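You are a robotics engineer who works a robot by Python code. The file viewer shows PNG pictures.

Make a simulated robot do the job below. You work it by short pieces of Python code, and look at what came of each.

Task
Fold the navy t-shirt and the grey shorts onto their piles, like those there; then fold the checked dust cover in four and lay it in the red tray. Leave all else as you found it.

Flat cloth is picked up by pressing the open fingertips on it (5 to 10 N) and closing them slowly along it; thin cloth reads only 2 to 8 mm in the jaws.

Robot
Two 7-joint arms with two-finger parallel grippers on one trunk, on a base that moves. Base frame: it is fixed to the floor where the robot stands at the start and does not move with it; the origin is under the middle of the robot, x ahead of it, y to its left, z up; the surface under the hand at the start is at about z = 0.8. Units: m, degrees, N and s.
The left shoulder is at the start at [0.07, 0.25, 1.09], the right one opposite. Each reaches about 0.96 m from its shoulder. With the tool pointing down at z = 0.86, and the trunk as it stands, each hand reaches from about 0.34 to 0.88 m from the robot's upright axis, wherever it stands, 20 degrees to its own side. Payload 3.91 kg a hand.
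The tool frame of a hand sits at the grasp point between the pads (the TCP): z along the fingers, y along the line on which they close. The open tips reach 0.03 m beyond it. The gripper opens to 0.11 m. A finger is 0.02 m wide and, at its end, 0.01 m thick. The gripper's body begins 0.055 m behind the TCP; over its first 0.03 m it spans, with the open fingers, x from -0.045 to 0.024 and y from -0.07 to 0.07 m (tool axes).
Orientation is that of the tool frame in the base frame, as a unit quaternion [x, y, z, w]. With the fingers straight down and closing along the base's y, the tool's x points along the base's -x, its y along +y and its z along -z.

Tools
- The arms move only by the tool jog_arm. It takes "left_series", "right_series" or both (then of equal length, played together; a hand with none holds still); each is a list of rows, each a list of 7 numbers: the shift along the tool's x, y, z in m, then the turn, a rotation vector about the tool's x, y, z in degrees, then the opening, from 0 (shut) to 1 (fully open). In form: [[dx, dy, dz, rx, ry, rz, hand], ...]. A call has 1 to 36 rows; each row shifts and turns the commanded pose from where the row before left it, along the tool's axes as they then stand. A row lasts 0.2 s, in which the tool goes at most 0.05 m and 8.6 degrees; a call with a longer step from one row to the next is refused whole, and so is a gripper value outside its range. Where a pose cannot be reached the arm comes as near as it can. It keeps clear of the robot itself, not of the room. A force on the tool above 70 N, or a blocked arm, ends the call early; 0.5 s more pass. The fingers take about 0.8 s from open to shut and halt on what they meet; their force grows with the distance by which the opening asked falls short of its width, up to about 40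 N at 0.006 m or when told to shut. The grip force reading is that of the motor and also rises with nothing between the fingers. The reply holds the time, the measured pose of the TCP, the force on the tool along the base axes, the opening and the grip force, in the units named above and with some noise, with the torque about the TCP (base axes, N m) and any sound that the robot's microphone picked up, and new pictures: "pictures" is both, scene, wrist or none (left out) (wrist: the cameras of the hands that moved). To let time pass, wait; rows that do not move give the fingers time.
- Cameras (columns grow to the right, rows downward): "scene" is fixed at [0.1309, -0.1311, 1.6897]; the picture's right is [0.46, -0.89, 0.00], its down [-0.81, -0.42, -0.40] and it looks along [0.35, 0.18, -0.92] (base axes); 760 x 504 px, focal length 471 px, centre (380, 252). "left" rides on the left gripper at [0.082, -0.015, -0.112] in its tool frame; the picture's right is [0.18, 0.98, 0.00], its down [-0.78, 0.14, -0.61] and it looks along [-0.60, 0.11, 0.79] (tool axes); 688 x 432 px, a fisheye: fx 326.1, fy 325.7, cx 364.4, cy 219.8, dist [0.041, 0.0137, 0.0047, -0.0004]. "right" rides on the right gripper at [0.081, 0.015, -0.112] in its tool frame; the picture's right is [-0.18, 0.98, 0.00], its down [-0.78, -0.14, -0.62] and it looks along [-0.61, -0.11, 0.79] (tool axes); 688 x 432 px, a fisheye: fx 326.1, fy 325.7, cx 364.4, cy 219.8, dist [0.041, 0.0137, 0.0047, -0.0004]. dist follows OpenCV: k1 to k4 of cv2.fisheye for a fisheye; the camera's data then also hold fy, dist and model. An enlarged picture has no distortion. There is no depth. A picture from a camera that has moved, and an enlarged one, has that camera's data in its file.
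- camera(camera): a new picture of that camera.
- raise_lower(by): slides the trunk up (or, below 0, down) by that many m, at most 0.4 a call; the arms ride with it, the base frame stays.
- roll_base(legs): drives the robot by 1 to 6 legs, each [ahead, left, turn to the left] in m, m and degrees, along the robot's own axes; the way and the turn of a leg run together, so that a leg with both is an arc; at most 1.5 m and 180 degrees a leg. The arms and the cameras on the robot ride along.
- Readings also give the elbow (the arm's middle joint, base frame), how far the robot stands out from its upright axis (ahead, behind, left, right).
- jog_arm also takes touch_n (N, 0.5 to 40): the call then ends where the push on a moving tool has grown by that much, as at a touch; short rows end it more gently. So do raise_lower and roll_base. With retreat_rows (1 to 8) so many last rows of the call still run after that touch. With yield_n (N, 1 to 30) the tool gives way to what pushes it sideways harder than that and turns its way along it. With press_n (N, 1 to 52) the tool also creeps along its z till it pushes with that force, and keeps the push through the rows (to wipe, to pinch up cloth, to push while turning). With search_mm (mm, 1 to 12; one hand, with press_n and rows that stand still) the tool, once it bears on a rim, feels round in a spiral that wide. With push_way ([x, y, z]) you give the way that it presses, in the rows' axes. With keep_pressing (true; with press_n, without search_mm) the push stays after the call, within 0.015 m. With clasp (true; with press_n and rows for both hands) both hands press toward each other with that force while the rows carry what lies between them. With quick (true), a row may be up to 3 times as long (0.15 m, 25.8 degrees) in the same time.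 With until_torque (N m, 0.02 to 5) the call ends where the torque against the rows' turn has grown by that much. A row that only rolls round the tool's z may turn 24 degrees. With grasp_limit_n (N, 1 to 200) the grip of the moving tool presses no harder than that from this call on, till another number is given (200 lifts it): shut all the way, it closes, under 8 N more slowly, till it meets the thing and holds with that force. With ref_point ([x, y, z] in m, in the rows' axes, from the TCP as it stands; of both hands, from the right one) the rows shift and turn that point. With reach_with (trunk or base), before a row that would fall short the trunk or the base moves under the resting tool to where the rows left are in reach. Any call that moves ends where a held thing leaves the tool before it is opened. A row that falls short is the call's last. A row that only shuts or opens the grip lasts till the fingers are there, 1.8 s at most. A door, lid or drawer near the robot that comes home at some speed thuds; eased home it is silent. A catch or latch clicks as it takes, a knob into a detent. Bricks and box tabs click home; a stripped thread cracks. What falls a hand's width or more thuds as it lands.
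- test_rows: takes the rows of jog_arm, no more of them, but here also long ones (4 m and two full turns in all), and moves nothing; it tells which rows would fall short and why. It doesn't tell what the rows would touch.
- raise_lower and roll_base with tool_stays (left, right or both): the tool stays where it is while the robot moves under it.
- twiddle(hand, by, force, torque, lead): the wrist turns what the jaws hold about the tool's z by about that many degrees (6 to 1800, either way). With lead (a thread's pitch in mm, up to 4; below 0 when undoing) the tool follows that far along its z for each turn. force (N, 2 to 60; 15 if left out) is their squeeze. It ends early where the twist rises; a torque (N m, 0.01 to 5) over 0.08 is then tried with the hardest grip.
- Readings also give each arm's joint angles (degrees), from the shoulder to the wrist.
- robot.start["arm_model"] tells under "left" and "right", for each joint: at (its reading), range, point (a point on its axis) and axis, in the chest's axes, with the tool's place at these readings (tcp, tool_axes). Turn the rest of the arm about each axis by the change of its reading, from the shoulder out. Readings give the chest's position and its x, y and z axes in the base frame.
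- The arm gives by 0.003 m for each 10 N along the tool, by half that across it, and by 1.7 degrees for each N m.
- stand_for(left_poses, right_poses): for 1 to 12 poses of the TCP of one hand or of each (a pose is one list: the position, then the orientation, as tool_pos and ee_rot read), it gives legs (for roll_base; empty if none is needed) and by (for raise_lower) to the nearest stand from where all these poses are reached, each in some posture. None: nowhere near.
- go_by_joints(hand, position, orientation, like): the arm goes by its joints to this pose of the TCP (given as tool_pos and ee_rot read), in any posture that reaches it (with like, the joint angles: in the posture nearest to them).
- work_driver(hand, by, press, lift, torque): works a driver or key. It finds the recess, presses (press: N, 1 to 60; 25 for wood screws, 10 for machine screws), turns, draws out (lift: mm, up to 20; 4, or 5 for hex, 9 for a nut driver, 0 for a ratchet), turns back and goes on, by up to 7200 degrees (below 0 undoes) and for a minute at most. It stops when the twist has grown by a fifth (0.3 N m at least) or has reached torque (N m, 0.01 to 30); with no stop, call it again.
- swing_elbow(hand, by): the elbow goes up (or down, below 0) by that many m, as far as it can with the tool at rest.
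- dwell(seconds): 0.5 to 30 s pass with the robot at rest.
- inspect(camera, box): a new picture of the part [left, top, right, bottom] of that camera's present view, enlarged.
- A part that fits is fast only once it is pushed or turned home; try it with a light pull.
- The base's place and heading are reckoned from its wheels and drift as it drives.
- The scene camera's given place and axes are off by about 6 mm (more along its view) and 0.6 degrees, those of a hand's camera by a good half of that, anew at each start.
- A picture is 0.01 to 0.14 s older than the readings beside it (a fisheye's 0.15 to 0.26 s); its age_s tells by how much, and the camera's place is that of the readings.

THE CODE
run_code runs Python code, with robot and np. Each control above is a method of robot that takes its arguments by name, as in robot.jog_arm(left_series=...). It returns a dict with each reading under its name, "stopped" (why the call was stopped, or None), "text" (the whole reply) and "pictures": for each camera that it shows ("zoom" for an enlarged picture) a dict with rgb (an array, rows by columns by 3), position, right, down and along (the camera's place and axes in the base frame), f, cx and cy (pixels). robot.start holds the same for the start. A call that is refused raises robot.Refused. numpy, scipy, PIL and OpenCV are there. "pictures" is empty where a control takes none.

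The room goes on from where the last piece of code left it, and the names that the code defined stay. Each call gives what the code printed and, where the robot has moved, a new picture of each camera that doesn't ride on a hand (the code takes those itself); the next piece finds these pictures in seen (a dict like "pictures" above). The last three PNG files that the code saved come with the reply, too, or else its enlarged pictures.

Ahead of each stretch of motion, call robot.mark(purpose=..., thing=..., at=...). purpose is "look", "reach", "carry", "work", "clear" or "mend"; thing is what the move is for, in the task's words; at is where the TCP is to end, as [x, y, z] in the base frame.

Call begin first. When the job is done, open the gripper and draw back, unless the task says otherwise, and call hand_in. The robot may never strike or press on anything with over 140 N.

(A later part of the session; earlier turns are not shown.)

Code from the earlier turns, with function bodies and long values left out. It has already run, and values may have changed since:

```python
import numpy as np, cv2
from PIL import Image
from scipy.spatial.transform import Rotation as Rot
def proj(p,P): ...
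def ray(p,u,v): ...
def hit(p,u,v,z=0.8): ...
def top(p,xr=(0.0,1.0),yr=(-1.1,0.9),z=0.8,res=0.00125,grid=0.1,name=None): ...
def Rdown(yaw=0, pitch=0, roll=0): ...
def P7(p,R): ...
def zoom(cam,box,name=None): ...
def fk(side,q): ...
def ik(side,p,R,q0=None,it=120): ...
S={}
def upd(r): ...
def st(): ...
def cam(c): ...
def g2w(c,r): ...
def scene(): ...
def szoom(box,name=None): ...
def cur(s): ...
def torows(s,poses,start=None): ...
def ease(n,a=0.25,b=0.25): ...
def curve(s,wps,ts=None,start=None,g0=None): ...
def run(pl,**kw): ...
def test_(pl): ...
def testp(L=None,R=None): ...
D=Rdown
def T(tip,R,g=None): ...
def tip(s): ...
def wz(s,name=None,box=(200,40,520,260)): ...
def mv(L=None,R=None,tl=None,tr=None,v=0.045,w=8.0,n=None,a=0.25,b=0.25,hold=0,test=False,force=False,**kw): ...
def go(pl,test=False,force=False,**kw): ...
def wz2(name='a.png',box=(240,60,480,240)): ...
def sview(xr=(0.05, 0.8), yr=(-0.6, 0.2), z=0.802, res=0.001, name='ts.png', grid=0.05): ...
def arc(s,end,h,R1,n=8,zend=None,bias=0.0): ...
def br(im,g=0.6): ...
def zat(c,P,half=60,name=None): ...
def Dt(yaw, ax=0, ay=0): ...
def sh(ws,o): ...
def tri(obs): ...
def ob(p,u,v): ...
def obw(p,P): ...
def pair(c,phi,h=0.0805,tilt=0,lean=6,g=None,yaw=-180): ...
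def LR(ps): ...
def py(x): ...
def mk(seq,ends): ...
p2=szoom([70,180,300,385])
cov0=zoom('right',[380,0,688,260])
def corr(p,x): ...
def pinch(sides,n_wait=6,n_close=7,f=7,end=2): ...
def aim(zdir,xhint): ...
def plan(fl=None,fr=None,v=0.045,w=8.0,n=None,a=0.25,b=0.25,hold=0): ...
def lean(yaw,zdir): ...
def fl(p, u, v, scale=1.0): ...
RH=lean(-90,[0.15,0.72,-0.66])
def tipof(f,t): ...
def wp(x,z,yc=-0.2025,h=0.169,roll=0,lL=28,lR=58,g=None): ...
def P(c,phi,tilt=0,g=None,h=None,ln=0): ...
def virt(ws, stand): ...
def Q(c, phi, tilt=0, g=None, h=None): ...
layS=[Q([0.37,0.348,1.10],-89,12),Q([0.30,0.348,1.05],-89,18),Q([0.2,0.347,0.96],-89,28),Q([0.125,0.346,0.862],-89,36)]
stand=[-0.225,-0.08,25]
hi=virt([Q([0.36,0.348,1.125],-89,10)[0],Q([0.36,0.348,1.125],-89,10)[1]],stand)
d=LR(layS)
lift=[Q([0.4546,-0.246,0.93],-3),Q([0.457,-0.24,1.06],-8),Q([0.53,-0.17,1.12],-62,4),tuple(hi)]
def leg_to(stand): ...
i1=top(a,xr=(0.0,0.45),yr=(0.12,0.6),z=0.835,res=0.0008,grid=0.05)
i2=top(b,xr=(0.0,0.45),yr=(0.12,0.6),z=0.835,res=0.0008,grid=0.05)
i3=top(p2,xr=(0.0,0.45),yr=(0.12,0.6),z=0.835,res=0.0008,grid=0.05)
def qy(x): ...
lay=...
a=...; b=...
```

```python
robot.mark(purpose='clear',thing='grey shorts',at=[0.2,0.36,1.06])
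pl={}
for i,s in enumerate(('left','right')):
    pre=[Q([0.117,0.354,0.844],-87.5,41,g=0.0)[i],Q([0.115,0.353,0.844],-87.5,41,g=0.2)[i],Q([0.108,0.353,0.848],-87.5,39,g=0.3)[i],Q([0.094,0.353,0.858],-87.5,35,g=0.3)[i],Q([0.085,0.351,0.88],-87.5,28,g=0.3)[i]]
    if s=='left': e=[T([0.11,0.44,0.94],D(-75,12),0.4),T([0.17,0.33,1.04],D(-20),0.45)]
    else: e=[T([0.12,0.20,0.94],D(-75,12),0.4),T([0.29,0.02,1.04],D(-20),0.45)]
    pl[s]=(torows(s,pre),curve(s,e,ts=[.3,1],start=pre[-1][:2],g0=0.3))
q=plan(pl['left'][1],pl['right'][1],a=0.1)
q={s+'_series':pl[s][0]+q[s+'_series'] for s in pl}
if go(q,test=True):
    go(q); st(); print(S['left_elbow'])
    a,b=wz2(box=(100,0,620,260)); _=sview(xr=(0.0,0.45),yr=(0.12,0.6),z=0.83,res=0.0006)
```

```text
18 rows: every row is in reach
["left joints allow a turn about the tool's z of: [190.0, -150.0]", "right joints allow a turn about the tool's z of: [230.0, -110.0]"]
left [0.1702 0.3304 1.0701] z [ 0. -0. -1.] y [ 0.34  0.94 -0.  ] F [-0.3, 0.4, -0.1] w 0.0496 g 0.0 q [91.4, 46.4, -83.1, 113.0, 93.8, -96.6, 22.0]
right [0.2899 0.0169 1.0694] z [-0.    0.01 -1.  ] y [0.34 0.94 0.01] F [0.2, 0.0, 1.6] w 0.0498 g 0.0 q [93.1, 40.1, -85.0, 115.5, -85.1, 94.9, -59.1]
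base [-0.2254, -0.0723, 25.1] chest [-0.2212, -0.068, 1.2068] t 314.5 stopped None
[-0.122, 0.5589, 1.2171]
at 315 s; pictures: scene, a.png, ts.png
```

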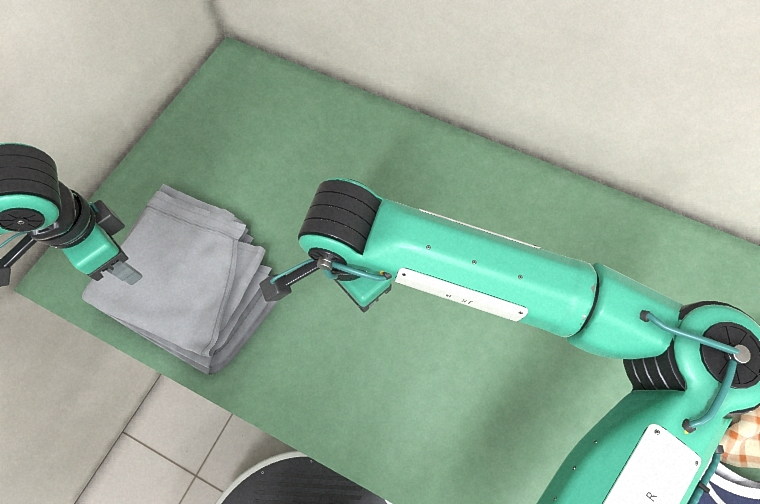

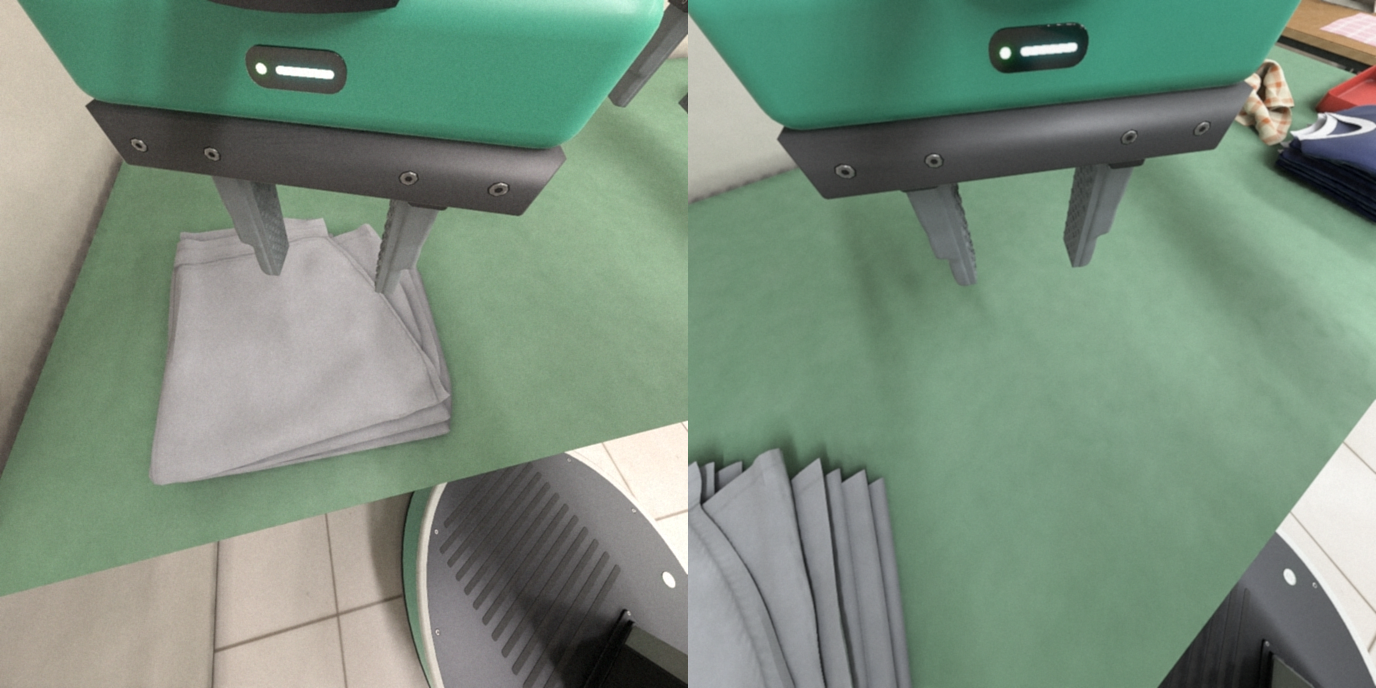

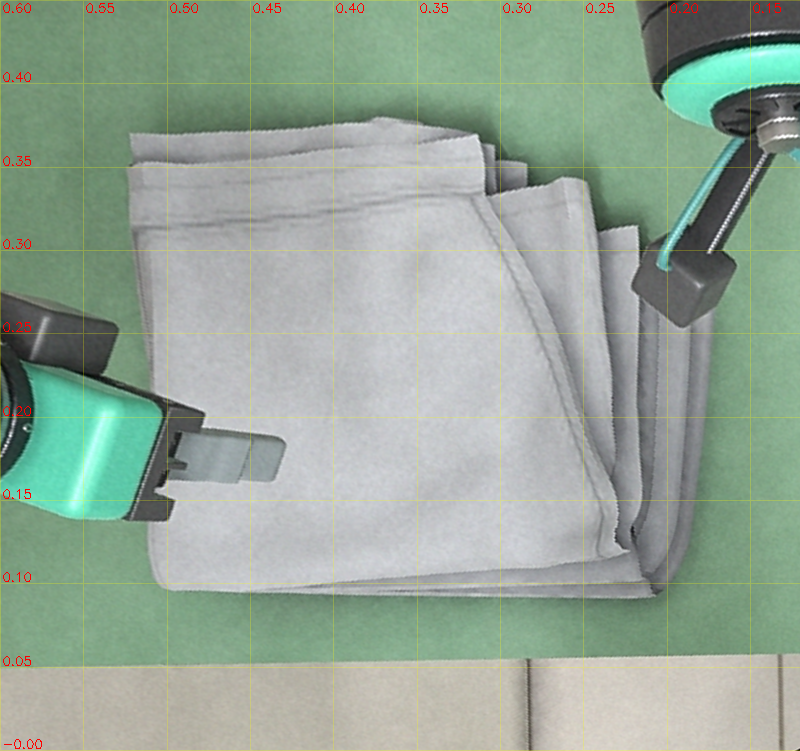

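```python
robot.mark(purpose='reach',thing='checked dust cover',at=[0.45,-0.62,1.07])
r=upd(robot.roll_base(legs=[leg_to([-0.07,-0.45,0])])); st(); print(S['left_elbow'],S['right_elbow'])
a,b=wz2(box=(100,0,620,260))
i1=top(a,xr=(0.3,0.8),yr=(-1.0,-0.5),z=0.82,res=0.0007,grid=0.05); i2=top(b,xr=(0.3,0.8),yr=(-1.0,-0.5),z=0.82,res=0.0007,grid=0.05)
Image.fromarray(np.hstack([i1,i2])).save('c.png')
Image.fromarray(np.hstack([cov0['rgb'][::-1,::-1],top(cov0,xr=(0.3,0.7816),yr=(-1.0,-0.5),z=0.82,res=0.0007,grid=0.05)[:688]])).save('b.png')
```

```text
left [ 0.4583 -0.2462  1.0699] z [ 0.  0. -1.] y [0.7  0.71 0.  ] F [0.2, 0.2, 0.1] w 0.0496 g 0.0 q [91.4, 46.2, -83.2, 112.9, 93.8, -96.8, 22.0]
right [ 0.4366 -0.5799  1.069 ] z [-0.  0. -1.] y [0.7  0.71 0.  ] F [0.4, -0.3, 1.5] w 0.0498 g 0.1 q [93.1, 39.9, -85.1, 115.5, -85.1, 94.9, -59.0]
base [-0.0724, -0.4436, 0.0] chest [-0.0633, -0.4454, 1.2066] t 317.4 stopped None
[0.2891, 0.0831, 1.2171] [0.3239, -0.933, 1.2259]
at 317 s; pictures: scene, a.png, c.png, b.png
```

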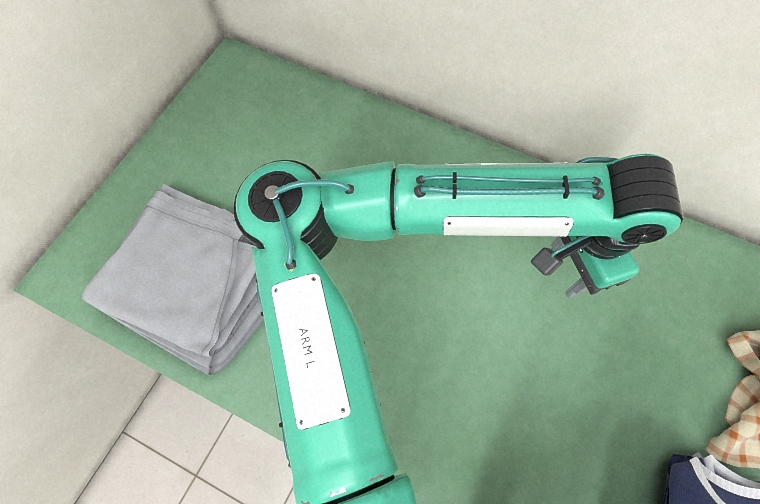

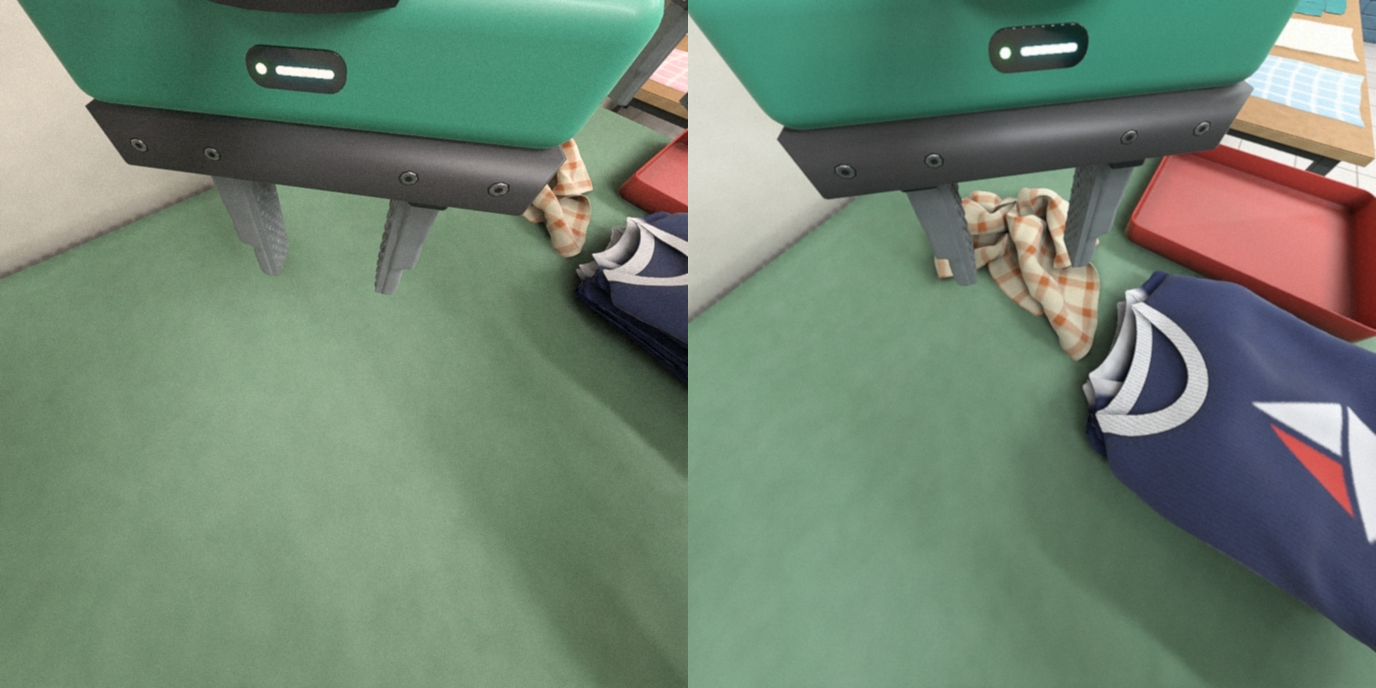

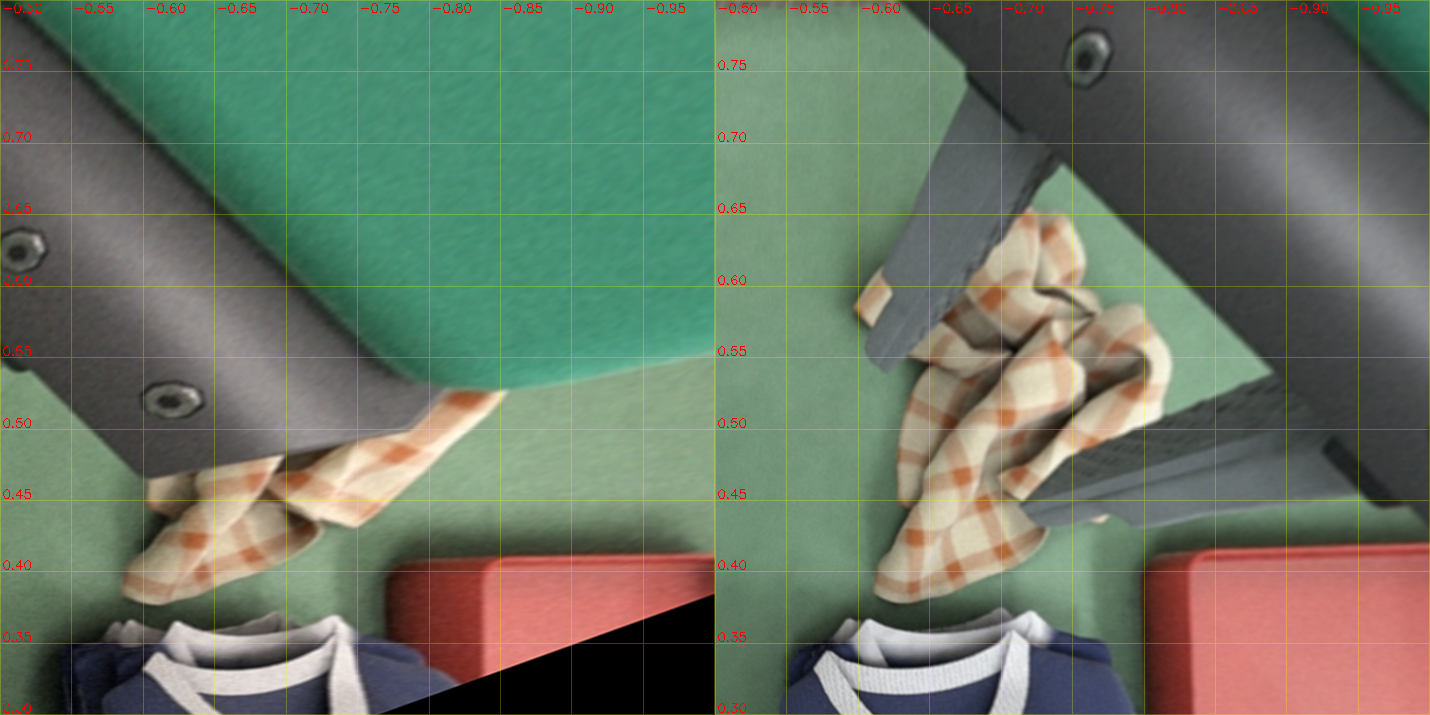

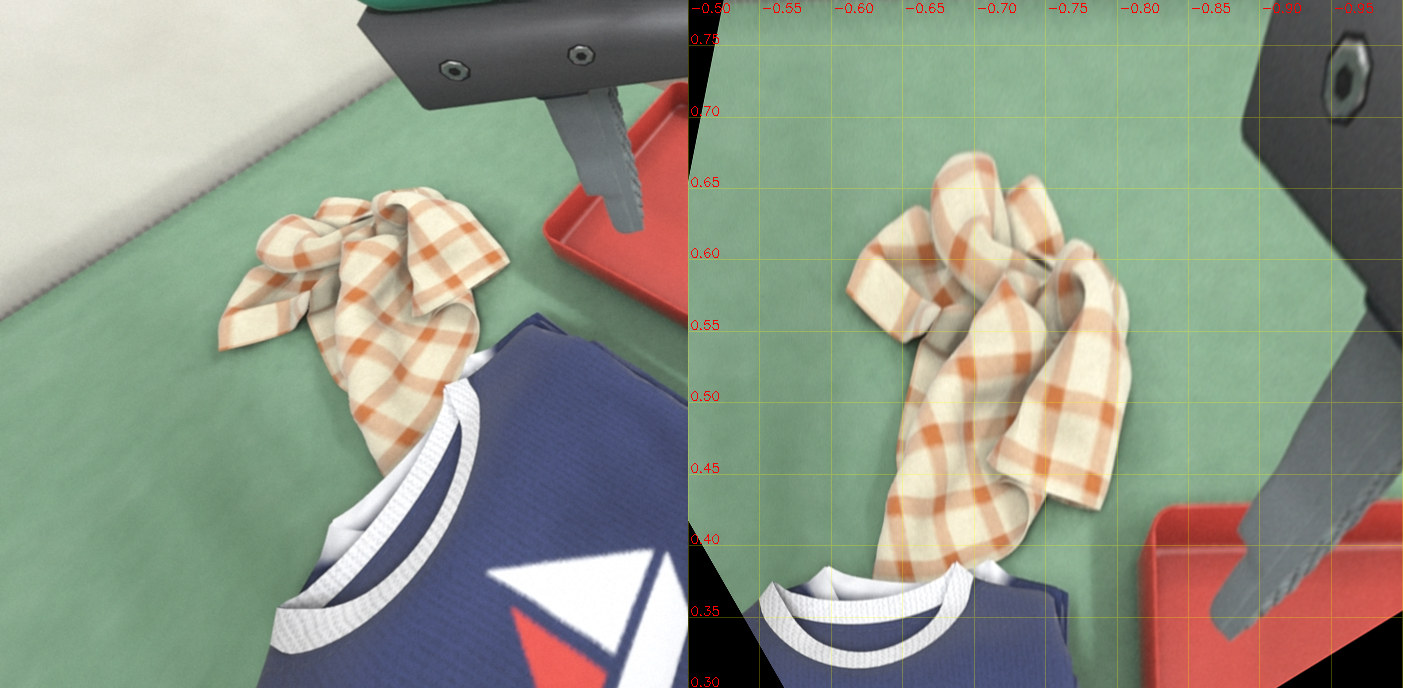

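```python
Rw=[T([0.445,-0.70,0.975],D(-55),0.42),T([0.455,-0.762,0.905],D(-62),0.42)]
mv(R=Rw,b=0.35); st()
b=zoom('right',(160,0,560,260)); Image.fromarray(b['rgb'][::-1,::-1]).save('a.png')
top(b,xr=(0.34,0.62),yr=(-0.86,-0.56),z=0.805,res=0.0004,grid=0.02,name='c.png');
```

```text
["right joints allow a turn about the tool's z of: [240.0, -100.0]"]
left [ 0.458  -0.2457  1.0699] z [ 0.  0. -1.] y [0.7  0.71 0.  ] F [-0.1, 0.0, 0.1] w 0.0496 g 0.1 q [91.4, 46.2, -83.2, 112.8, 93.8, -96.8, 22.0]
right [ 0.4549 -0.7617  0.9347] z [-0.  0. -1.] y [ 0.88  0.47 -0.  ] F [0.8, -0.5, 1.9] w 0.0468 g 0.0 q [81.0, 62.2, -91.4, 112.9, -97.5, 82.9, -66.3]
base [-0.0725, -0.4435, 0.1] chest [-0.0638, -0.4452, 1.2066] t 319.5 stopped None
at 319 s; pictures: scene, a.png, c.png
```

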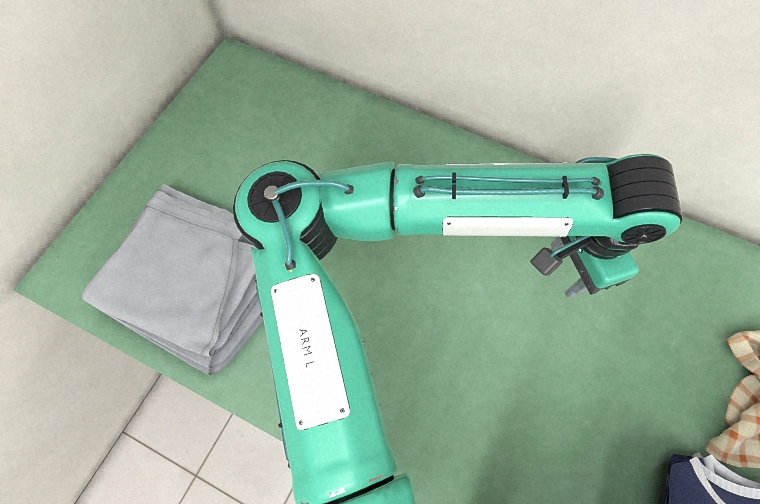

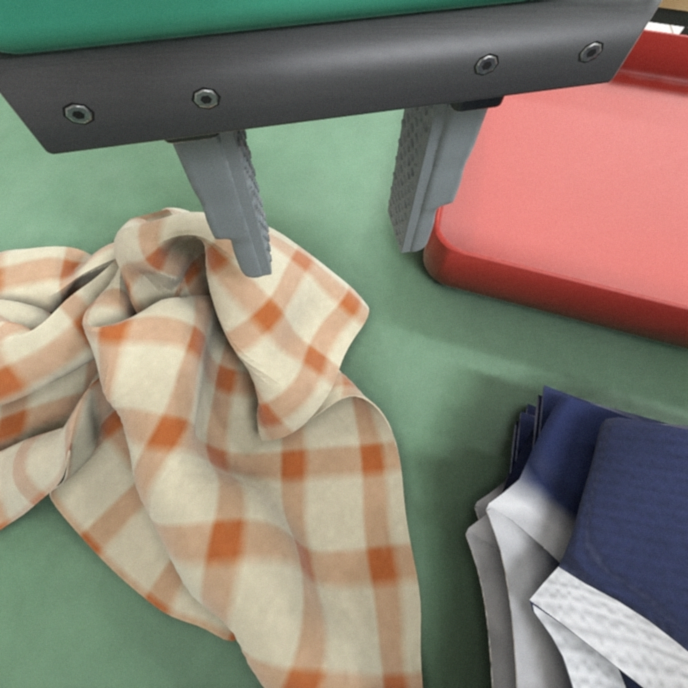

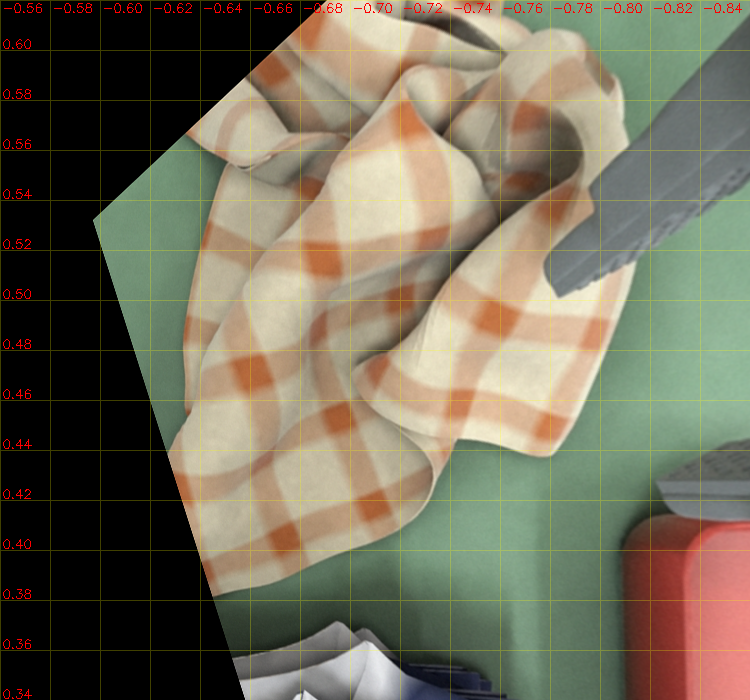

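```python
b1=zat('right',[0.465,-0.735,0.815],half=65); b2=zat('right',[0.40,-0.63,0.81],half=60)
Image.fromarray(np.hstack([b1['rgb'][::-1,::-1],b2['rgb'][::-1,::-1]])).save('a.png')
p=szoom([690,315,760,475]); 
pA=szoom([700,400,760,470]); pB=szoom([715,320,760,410])
Image.fromarray(np.hstack([pA['rgb'],pB['rgb']])).save('b.png')
```

```text
at 319 s; pictures: a.png, b.png
```

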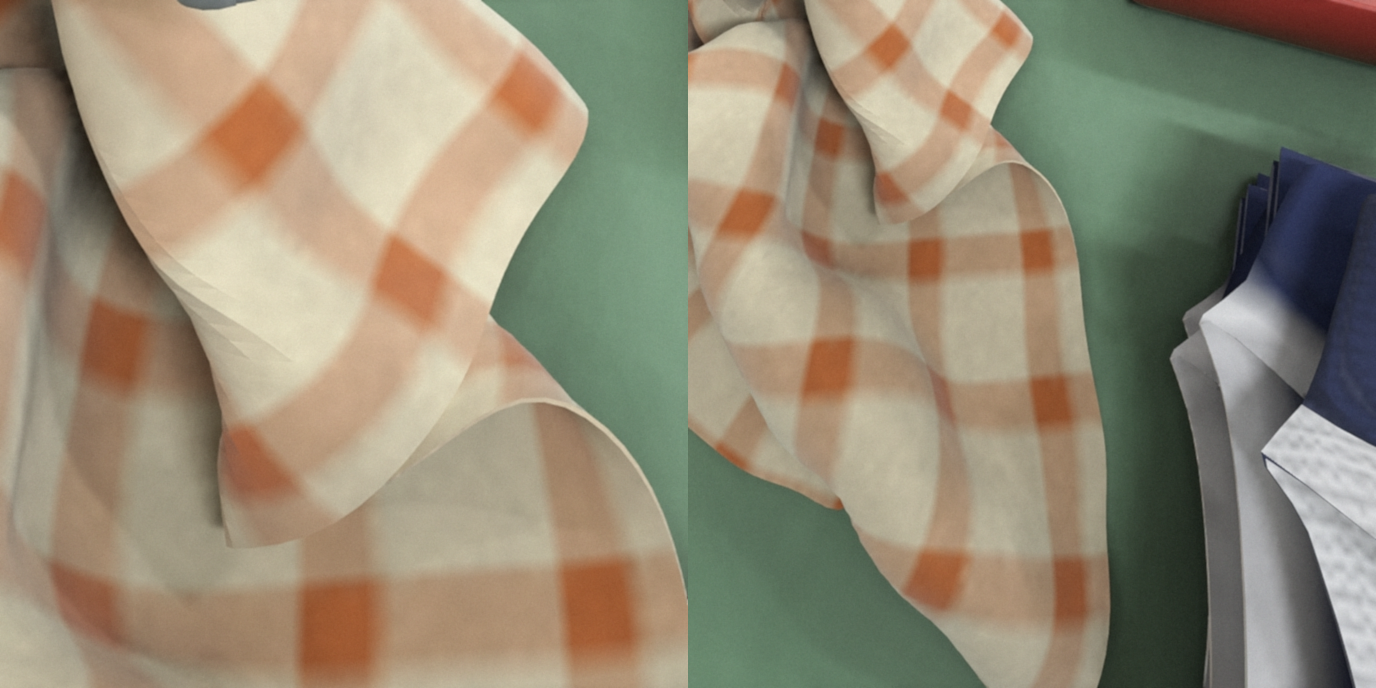

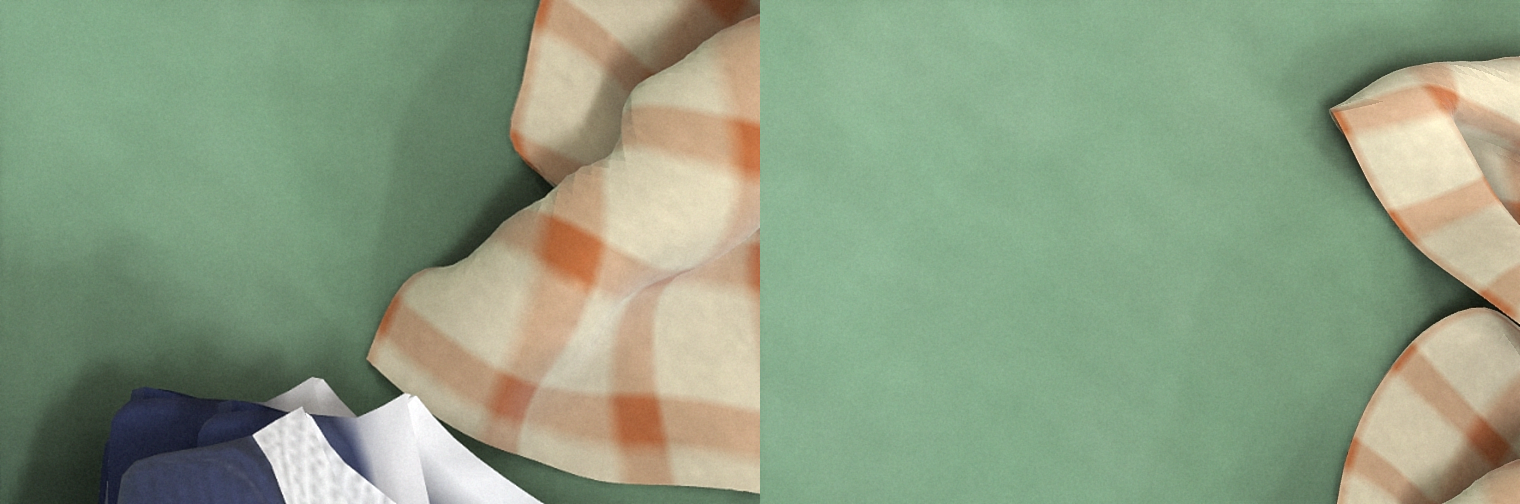

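```python
robot.mark(purpose='reach',thing='checked dust cover',at=[0.405,-0.635,0.832])
Rw=[T([0.43,-0.69,0.905],D(-18),0.42),T([0.408,-0.636,0.875],D(25),0.42)]
mv(R=Rw,b=0.3); st()
b=zoom('right',(200,0,520,240)); Image.fromarray(b['rgb'][::-1,::-1]).save('a.png')
top(b,xr=(0.34,0.50),yr=(-0.72,-0.56),z=0.803,res=0.00025,grid=0.02,name='c.png');
```

```text
["right joints allow a turn about the tool's z of: [310.0, -40.0]"]
left [ 0.458  -0.2453  1.0698] z [-0.  0. -1.] y [ 0.7   0.71 -0.  ] F [0.0, 0.2, -0.1] w 0.0496 g 0.0 q [91.5, 46.2, -83.2, 112.8, 93.8, -96.9, 22.0]
right [ 0.4083 -0.6353  0.9046] z [ 0. -0. -1.] y [-0.43  0.9  -0.  ] F [-0.1, -0.1, -0.7] w 0.0468 g 0.0 q [80.9, 48.7, -97.4, 120.4, -103.0, 80.8, -131.5]
base [-0.0724, -0.4435, 0.1] chest [-0.0637, -0.4448, 1.2062] t 322.5 stopped None
at 323 s; pictures: scene, a.png, c.png
```

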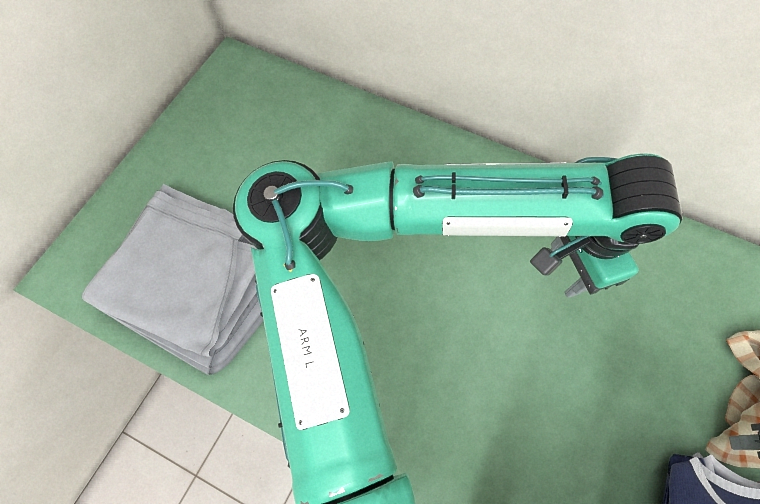

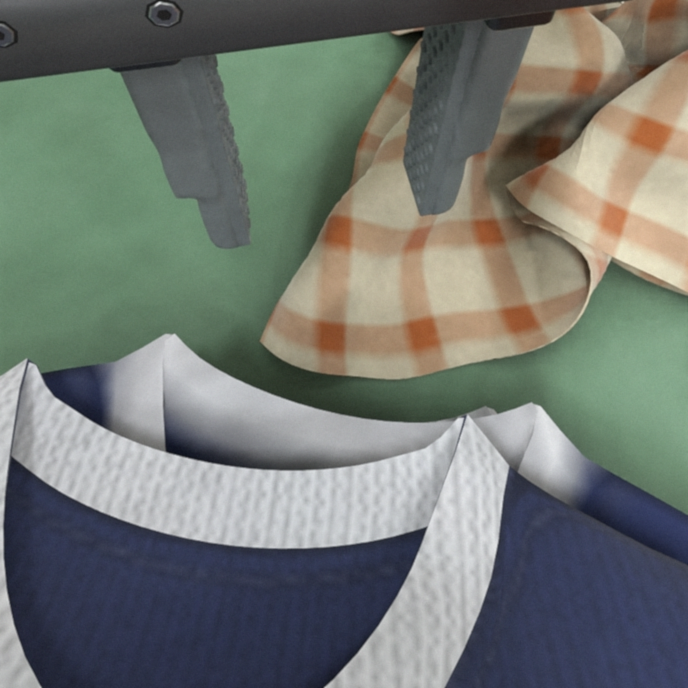

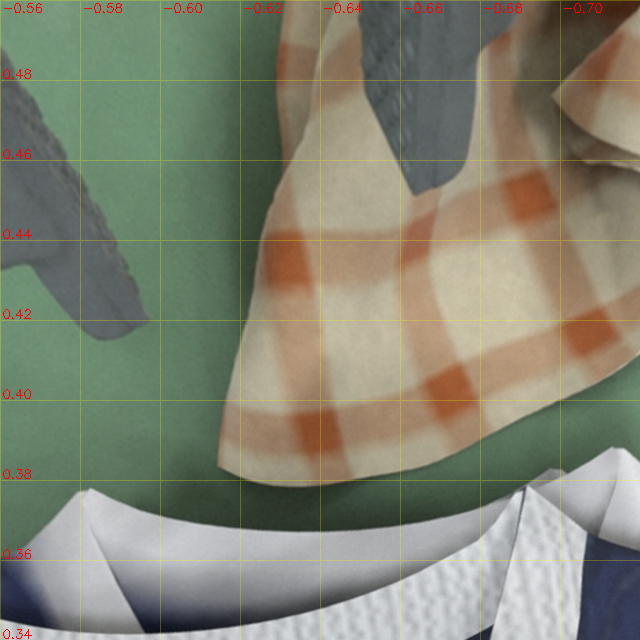

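```python
mv(R=[T([0.404,-0.642,0.822],D(25),0.42)],v=0.025)
r=pinch(['right'],n_wait=8,n_close=8,f=7); st()
b=zoom('right',(240,60,480,240)); Image.fromarray(b['rgb'][::-1,::-1]).save('a.png')
```

```text
["right joints allow a turn about the tool's z of: [320.0, -40.0]"]
["right joints allow a turn about the tool's z of: [330.0, -40.0]"]
left [ 0.4575 -0.2452  1.0702] z [ 0.  0. -1.] y [0.7  0.71 0.  ] F [0.0, 0.3, 0.1] w 0.0496 g 0.1 q [91.5, 46.2, -83.2, 112.8, 93.8, -96.9, 22.0]
right [ 0.4039 -0.6416  0.831 ] z [ 0.01 -0.   -1.  ] y [-0.43  0.9  -0.  ] F [-0.5, 0.1, 8.1] w 0.0025 g 40.0 q [73.9, 48.0, -100.7, 116.6, -110.9, 75.0, -132.3]
base [-0.0724, -0.4435, 0.1] chest [-0.0646, -0.4444, 1.2064] t 328.8 stopped None
at 329 s; pictures: scene, a.png
```

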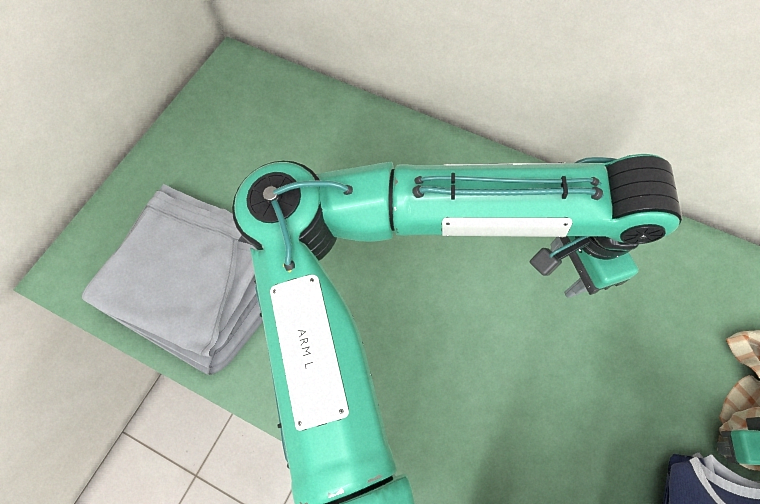

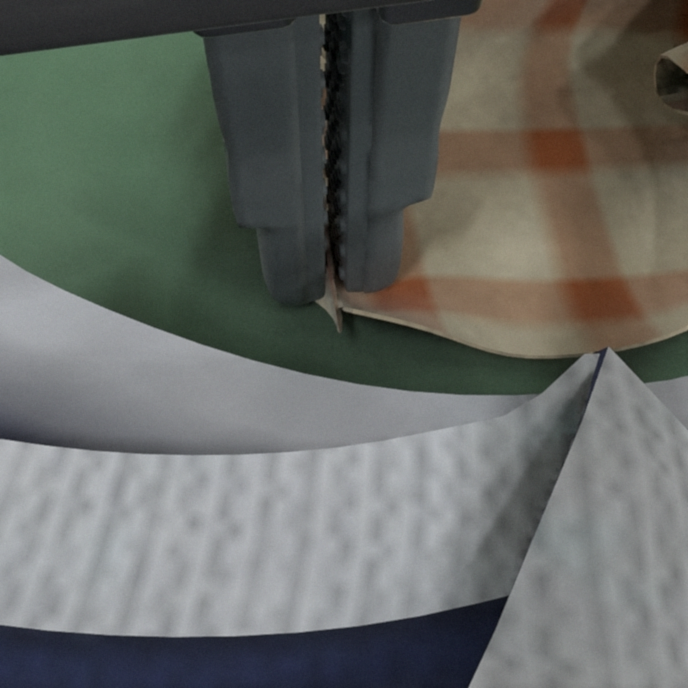

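```python
robot.mark(purpose='work',thing='checked dust cover',at=[0.525,-0.36,1.44])
dy=S['robot x, y, heading'][1]
Rw=[T([0.45,-0.65,0.93],D(15)),T([0.52,-0.66,1.13],D(-30,3)),T([0.54,-0.63,1.30],lean(-68,[0.12,0.35,-0.9])),T([0.53,-0.14+dy,1.42],RH)]
Lw=[T([0.46,-0.245,1.045],D(-50),0.45),T([0.47,-0.24,1.055],D(-62),0.5),T([0.49,-0.235,1.07],lean(-75,[0.1,-0.45,-0.88]),0.5),T([0.50,0.21+dy,1.08],lean(-85,[0.15,-0.8,-0.55]),0.5)]
ts=[.2,.48,.75,1]
if mv(L=Lw,R=Rw,tl=ts,tr=ts,v=0.04,w=7.5,test=True):
    mv(L=Lw,R=Rw,tl=ts,tr=ts,v=0.04,w=7.5); st()
    a=zoom('left',[100,0,620,300]); Image.fromarray(a['rgb'][::-1,::-1]).save('a.png')
```

```text
26 rows: every row is in reach
["left joints allow a turn about the tool's z of: [120.0, -250.0]", "right joints allow a turn about the tool's z of: [240.0, -140.0]"]
left [ 0.496  -0.2099  1.0964] z [ 0.15 -0.81 -0.56] y [0.99 0.13 0.08] F [0.0, 0.0, -0.1] w 0.0546 g 0.1 q [67.2, 65.3, -61.8, 108.5, 121.8, -57.5, -53.6]
right [ 0.5282 -0.6071  1.4359] z [ 0.15  0.73 -0.67] y [ 0.99 -0.07  0.14] F [0.9, -0.9, 0.7] w 0.0025 g 39.7 q [112.0, 42.1, -67.1, 81.6, -54.2, 85.2, -34.5]
base [-0.0724, -0.4435, 0.1] chest [-0.0636, -0.4443, 1.2067] t 335.1 stopped None
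at 336 s; pictures: scene, a.png
```

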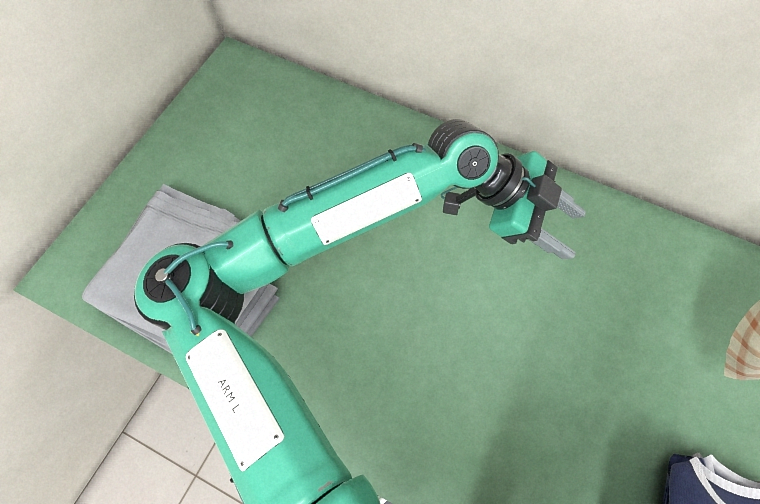

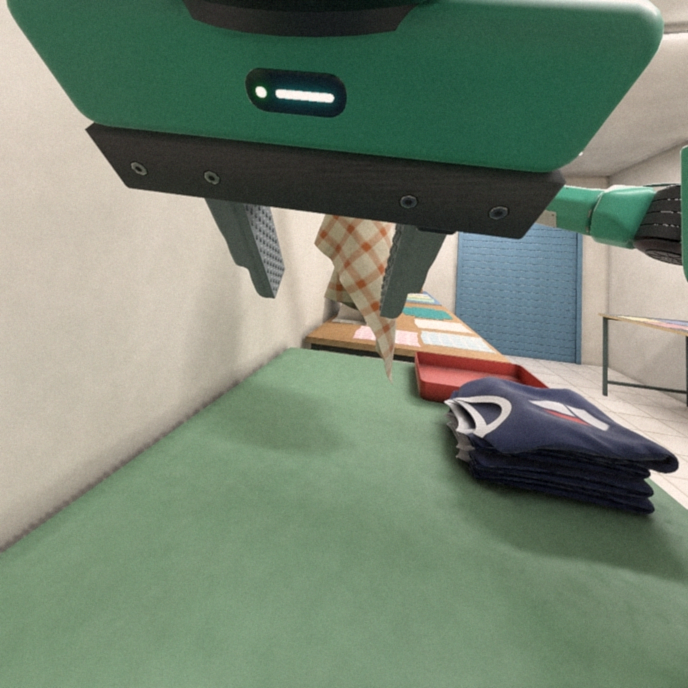

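```python
import inspect as _ins
st()
pl_=cam('left'); pr_=cam('right'); ps_=scene()
from PIL import Image
Image.fromarray(pl_['rgb']).save('l.png'); Image.fromarray(pr_['rgb']).save('r.png'); Image.fromarray(ps_['rgb']).save('s.png')
```

```text
left [ 0.496  -0.2099  1.0964] z [ 0.15 -0.81 -0.56] y [0.99 0.13 0.08] F [0.0, 0.0, -0.1] w 0.0546 g 0.1 q [67.2, 65.3, -61.8, 108.5, 121.8, -57.5, -53.6]
right [ 0.5282 -0.6071  1.4359] z [ 0.15  0.73 -0.67] y [ 0.99 -0.07  0.14] F [0.9, -0.9, 0.7] w 0.0025 g 39.7 q [112.0, 42.1, -67.1, 81.6, -54.2, 85.2, -34.5]
base [-0.0724, -0.4435, 0.1] chest [-0.0636, -0.4443, 1.2067] t 335.1 stopped None
at 339 s; pictures: l.png, r.png, s.png
```

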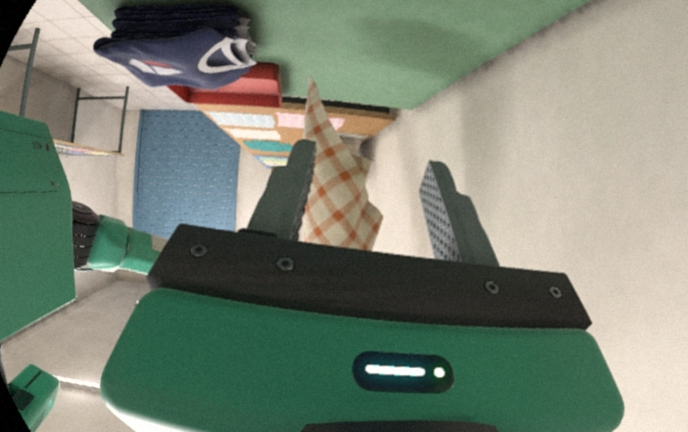

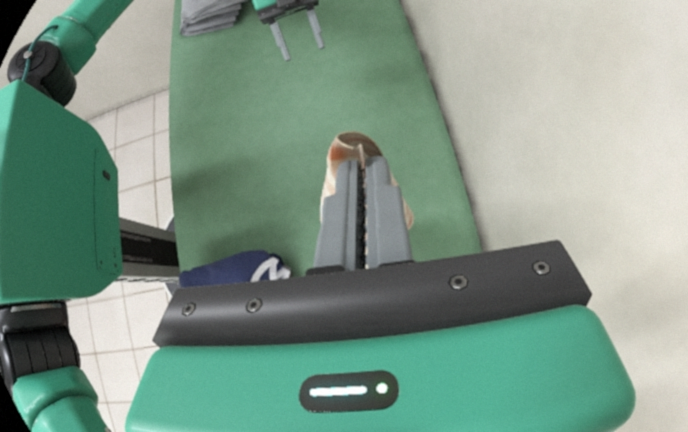

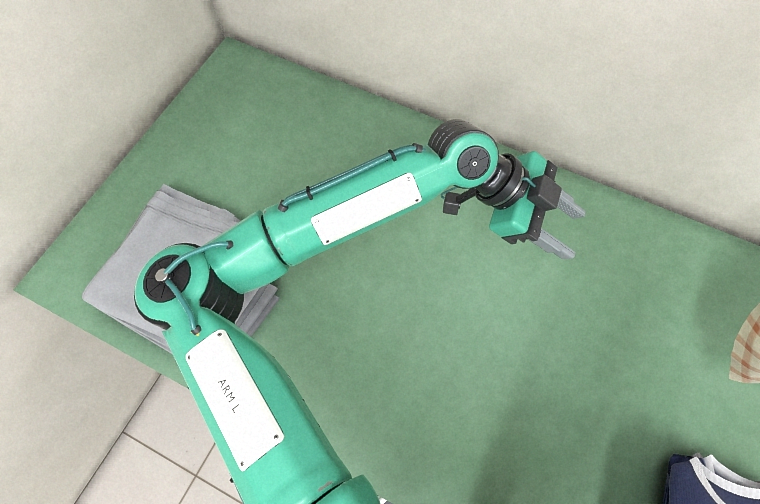

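```python
z0=zoom('left',(270,60,430,260),'z0.png')
robot.mark(purpose='carry',thing='checked dust cover',at=[0.528,-0.357,1.436])
r=robot.roll_base(legs=[leg_to([-0.072,-0.195,0])]); upd(r); st()
robot.dwell(seconds=2.0)
pl_=cam('left'); ps_=scene()
z1=zoom('left',(270,60,430,260),'z1.png')
Image.fromarray(ps_['rgb']).save('s.png')
```

```text
left [0.4964 0.0303 1.0962] z [ 0.15 -0.81 -0.56] y [0.99 0.13 0.08] F [0.4, 0.0, 0.0] w 0.0546 g 0.1 q [67.2, 65.3, -61.8, 108.5, 121.8, -57.5, -53.6]
right [ 0.5287 -0.3668  1.4361] z [ 0.15  0.73 -0.67] y [ 0.99 -0.07  0.14] F [0.7, -0.9, 0.7] w 0.0025 g 40.5 q [112.0, 42.0, -67.1, 81.5, -54.2, 85.2, -34.5]
base [-0.0709, -0.2053, 0.5] chest [-0.0634, -0.2043, 1.2067] t 343.7 stopped None
at 347 s; pictures: scene, z0.png, z1.png, s.png
```

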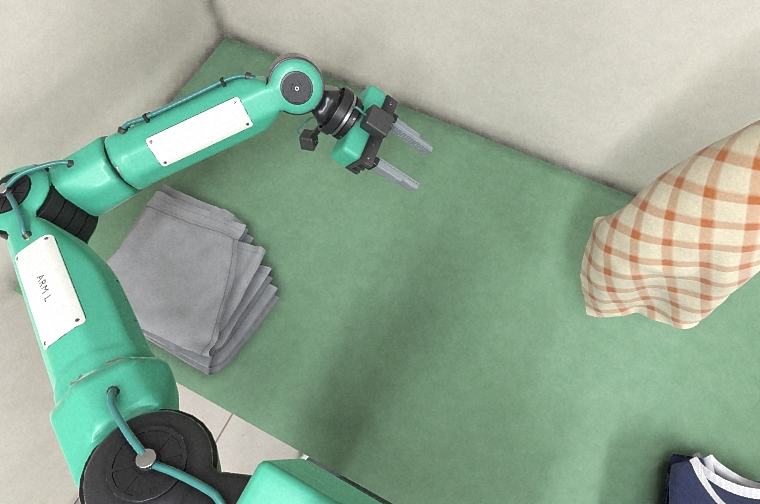

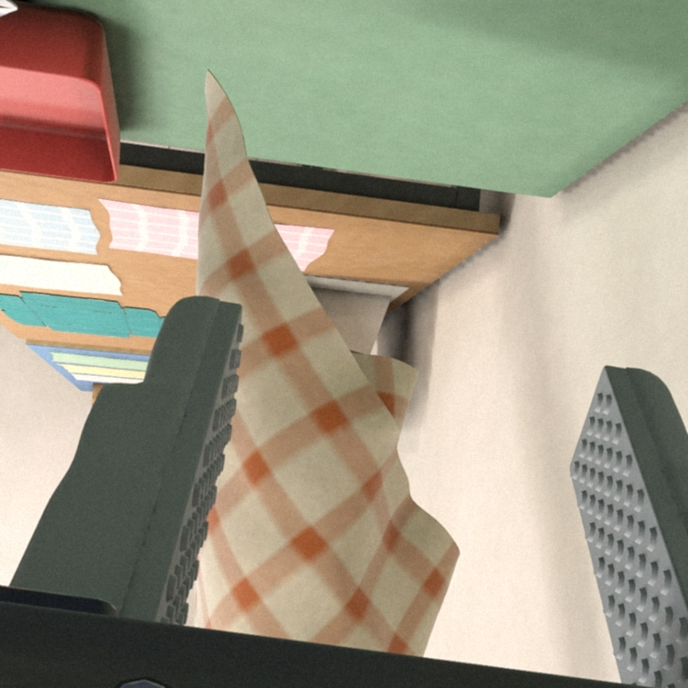

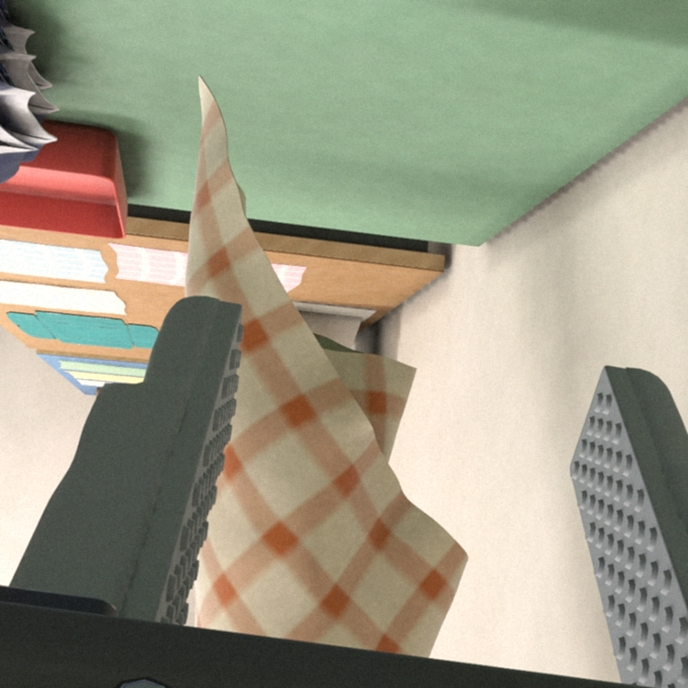

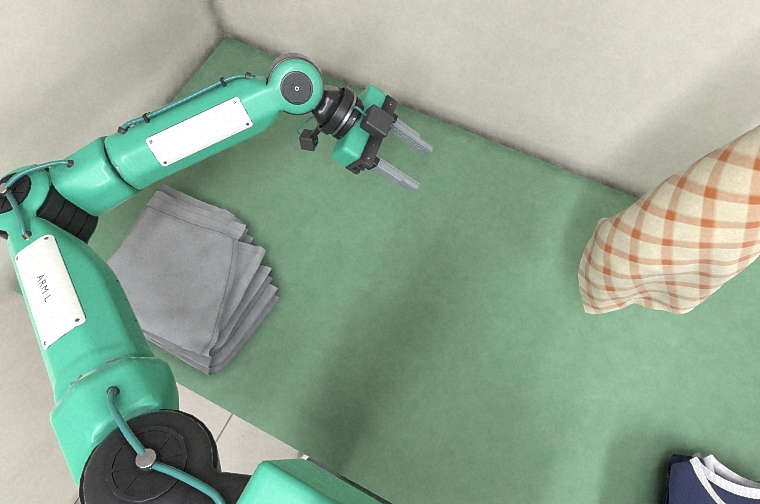

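```python
robot.dwell(seconds=3.0)
z1=zoom('left',(270,60,430,260),'z1.png')
z2=szoom((560,150,760,350),'z2.png')
print({k:(v if not hasattr(v,'shape') or v.size<10 else v.shape) for k,v in z2.items()})
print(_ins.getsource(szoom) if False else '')
```

```text
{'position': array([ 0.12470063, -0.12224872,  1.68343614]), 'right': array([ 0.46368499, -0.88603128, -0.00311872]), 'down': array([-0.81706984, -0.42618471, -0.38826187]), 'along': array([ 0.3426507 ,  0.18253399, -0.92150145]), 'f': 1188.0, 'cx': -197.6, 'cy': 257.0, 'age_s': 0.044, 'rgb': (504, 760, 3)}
at 354 s; pictures: scene, z1.png, z2.png
```

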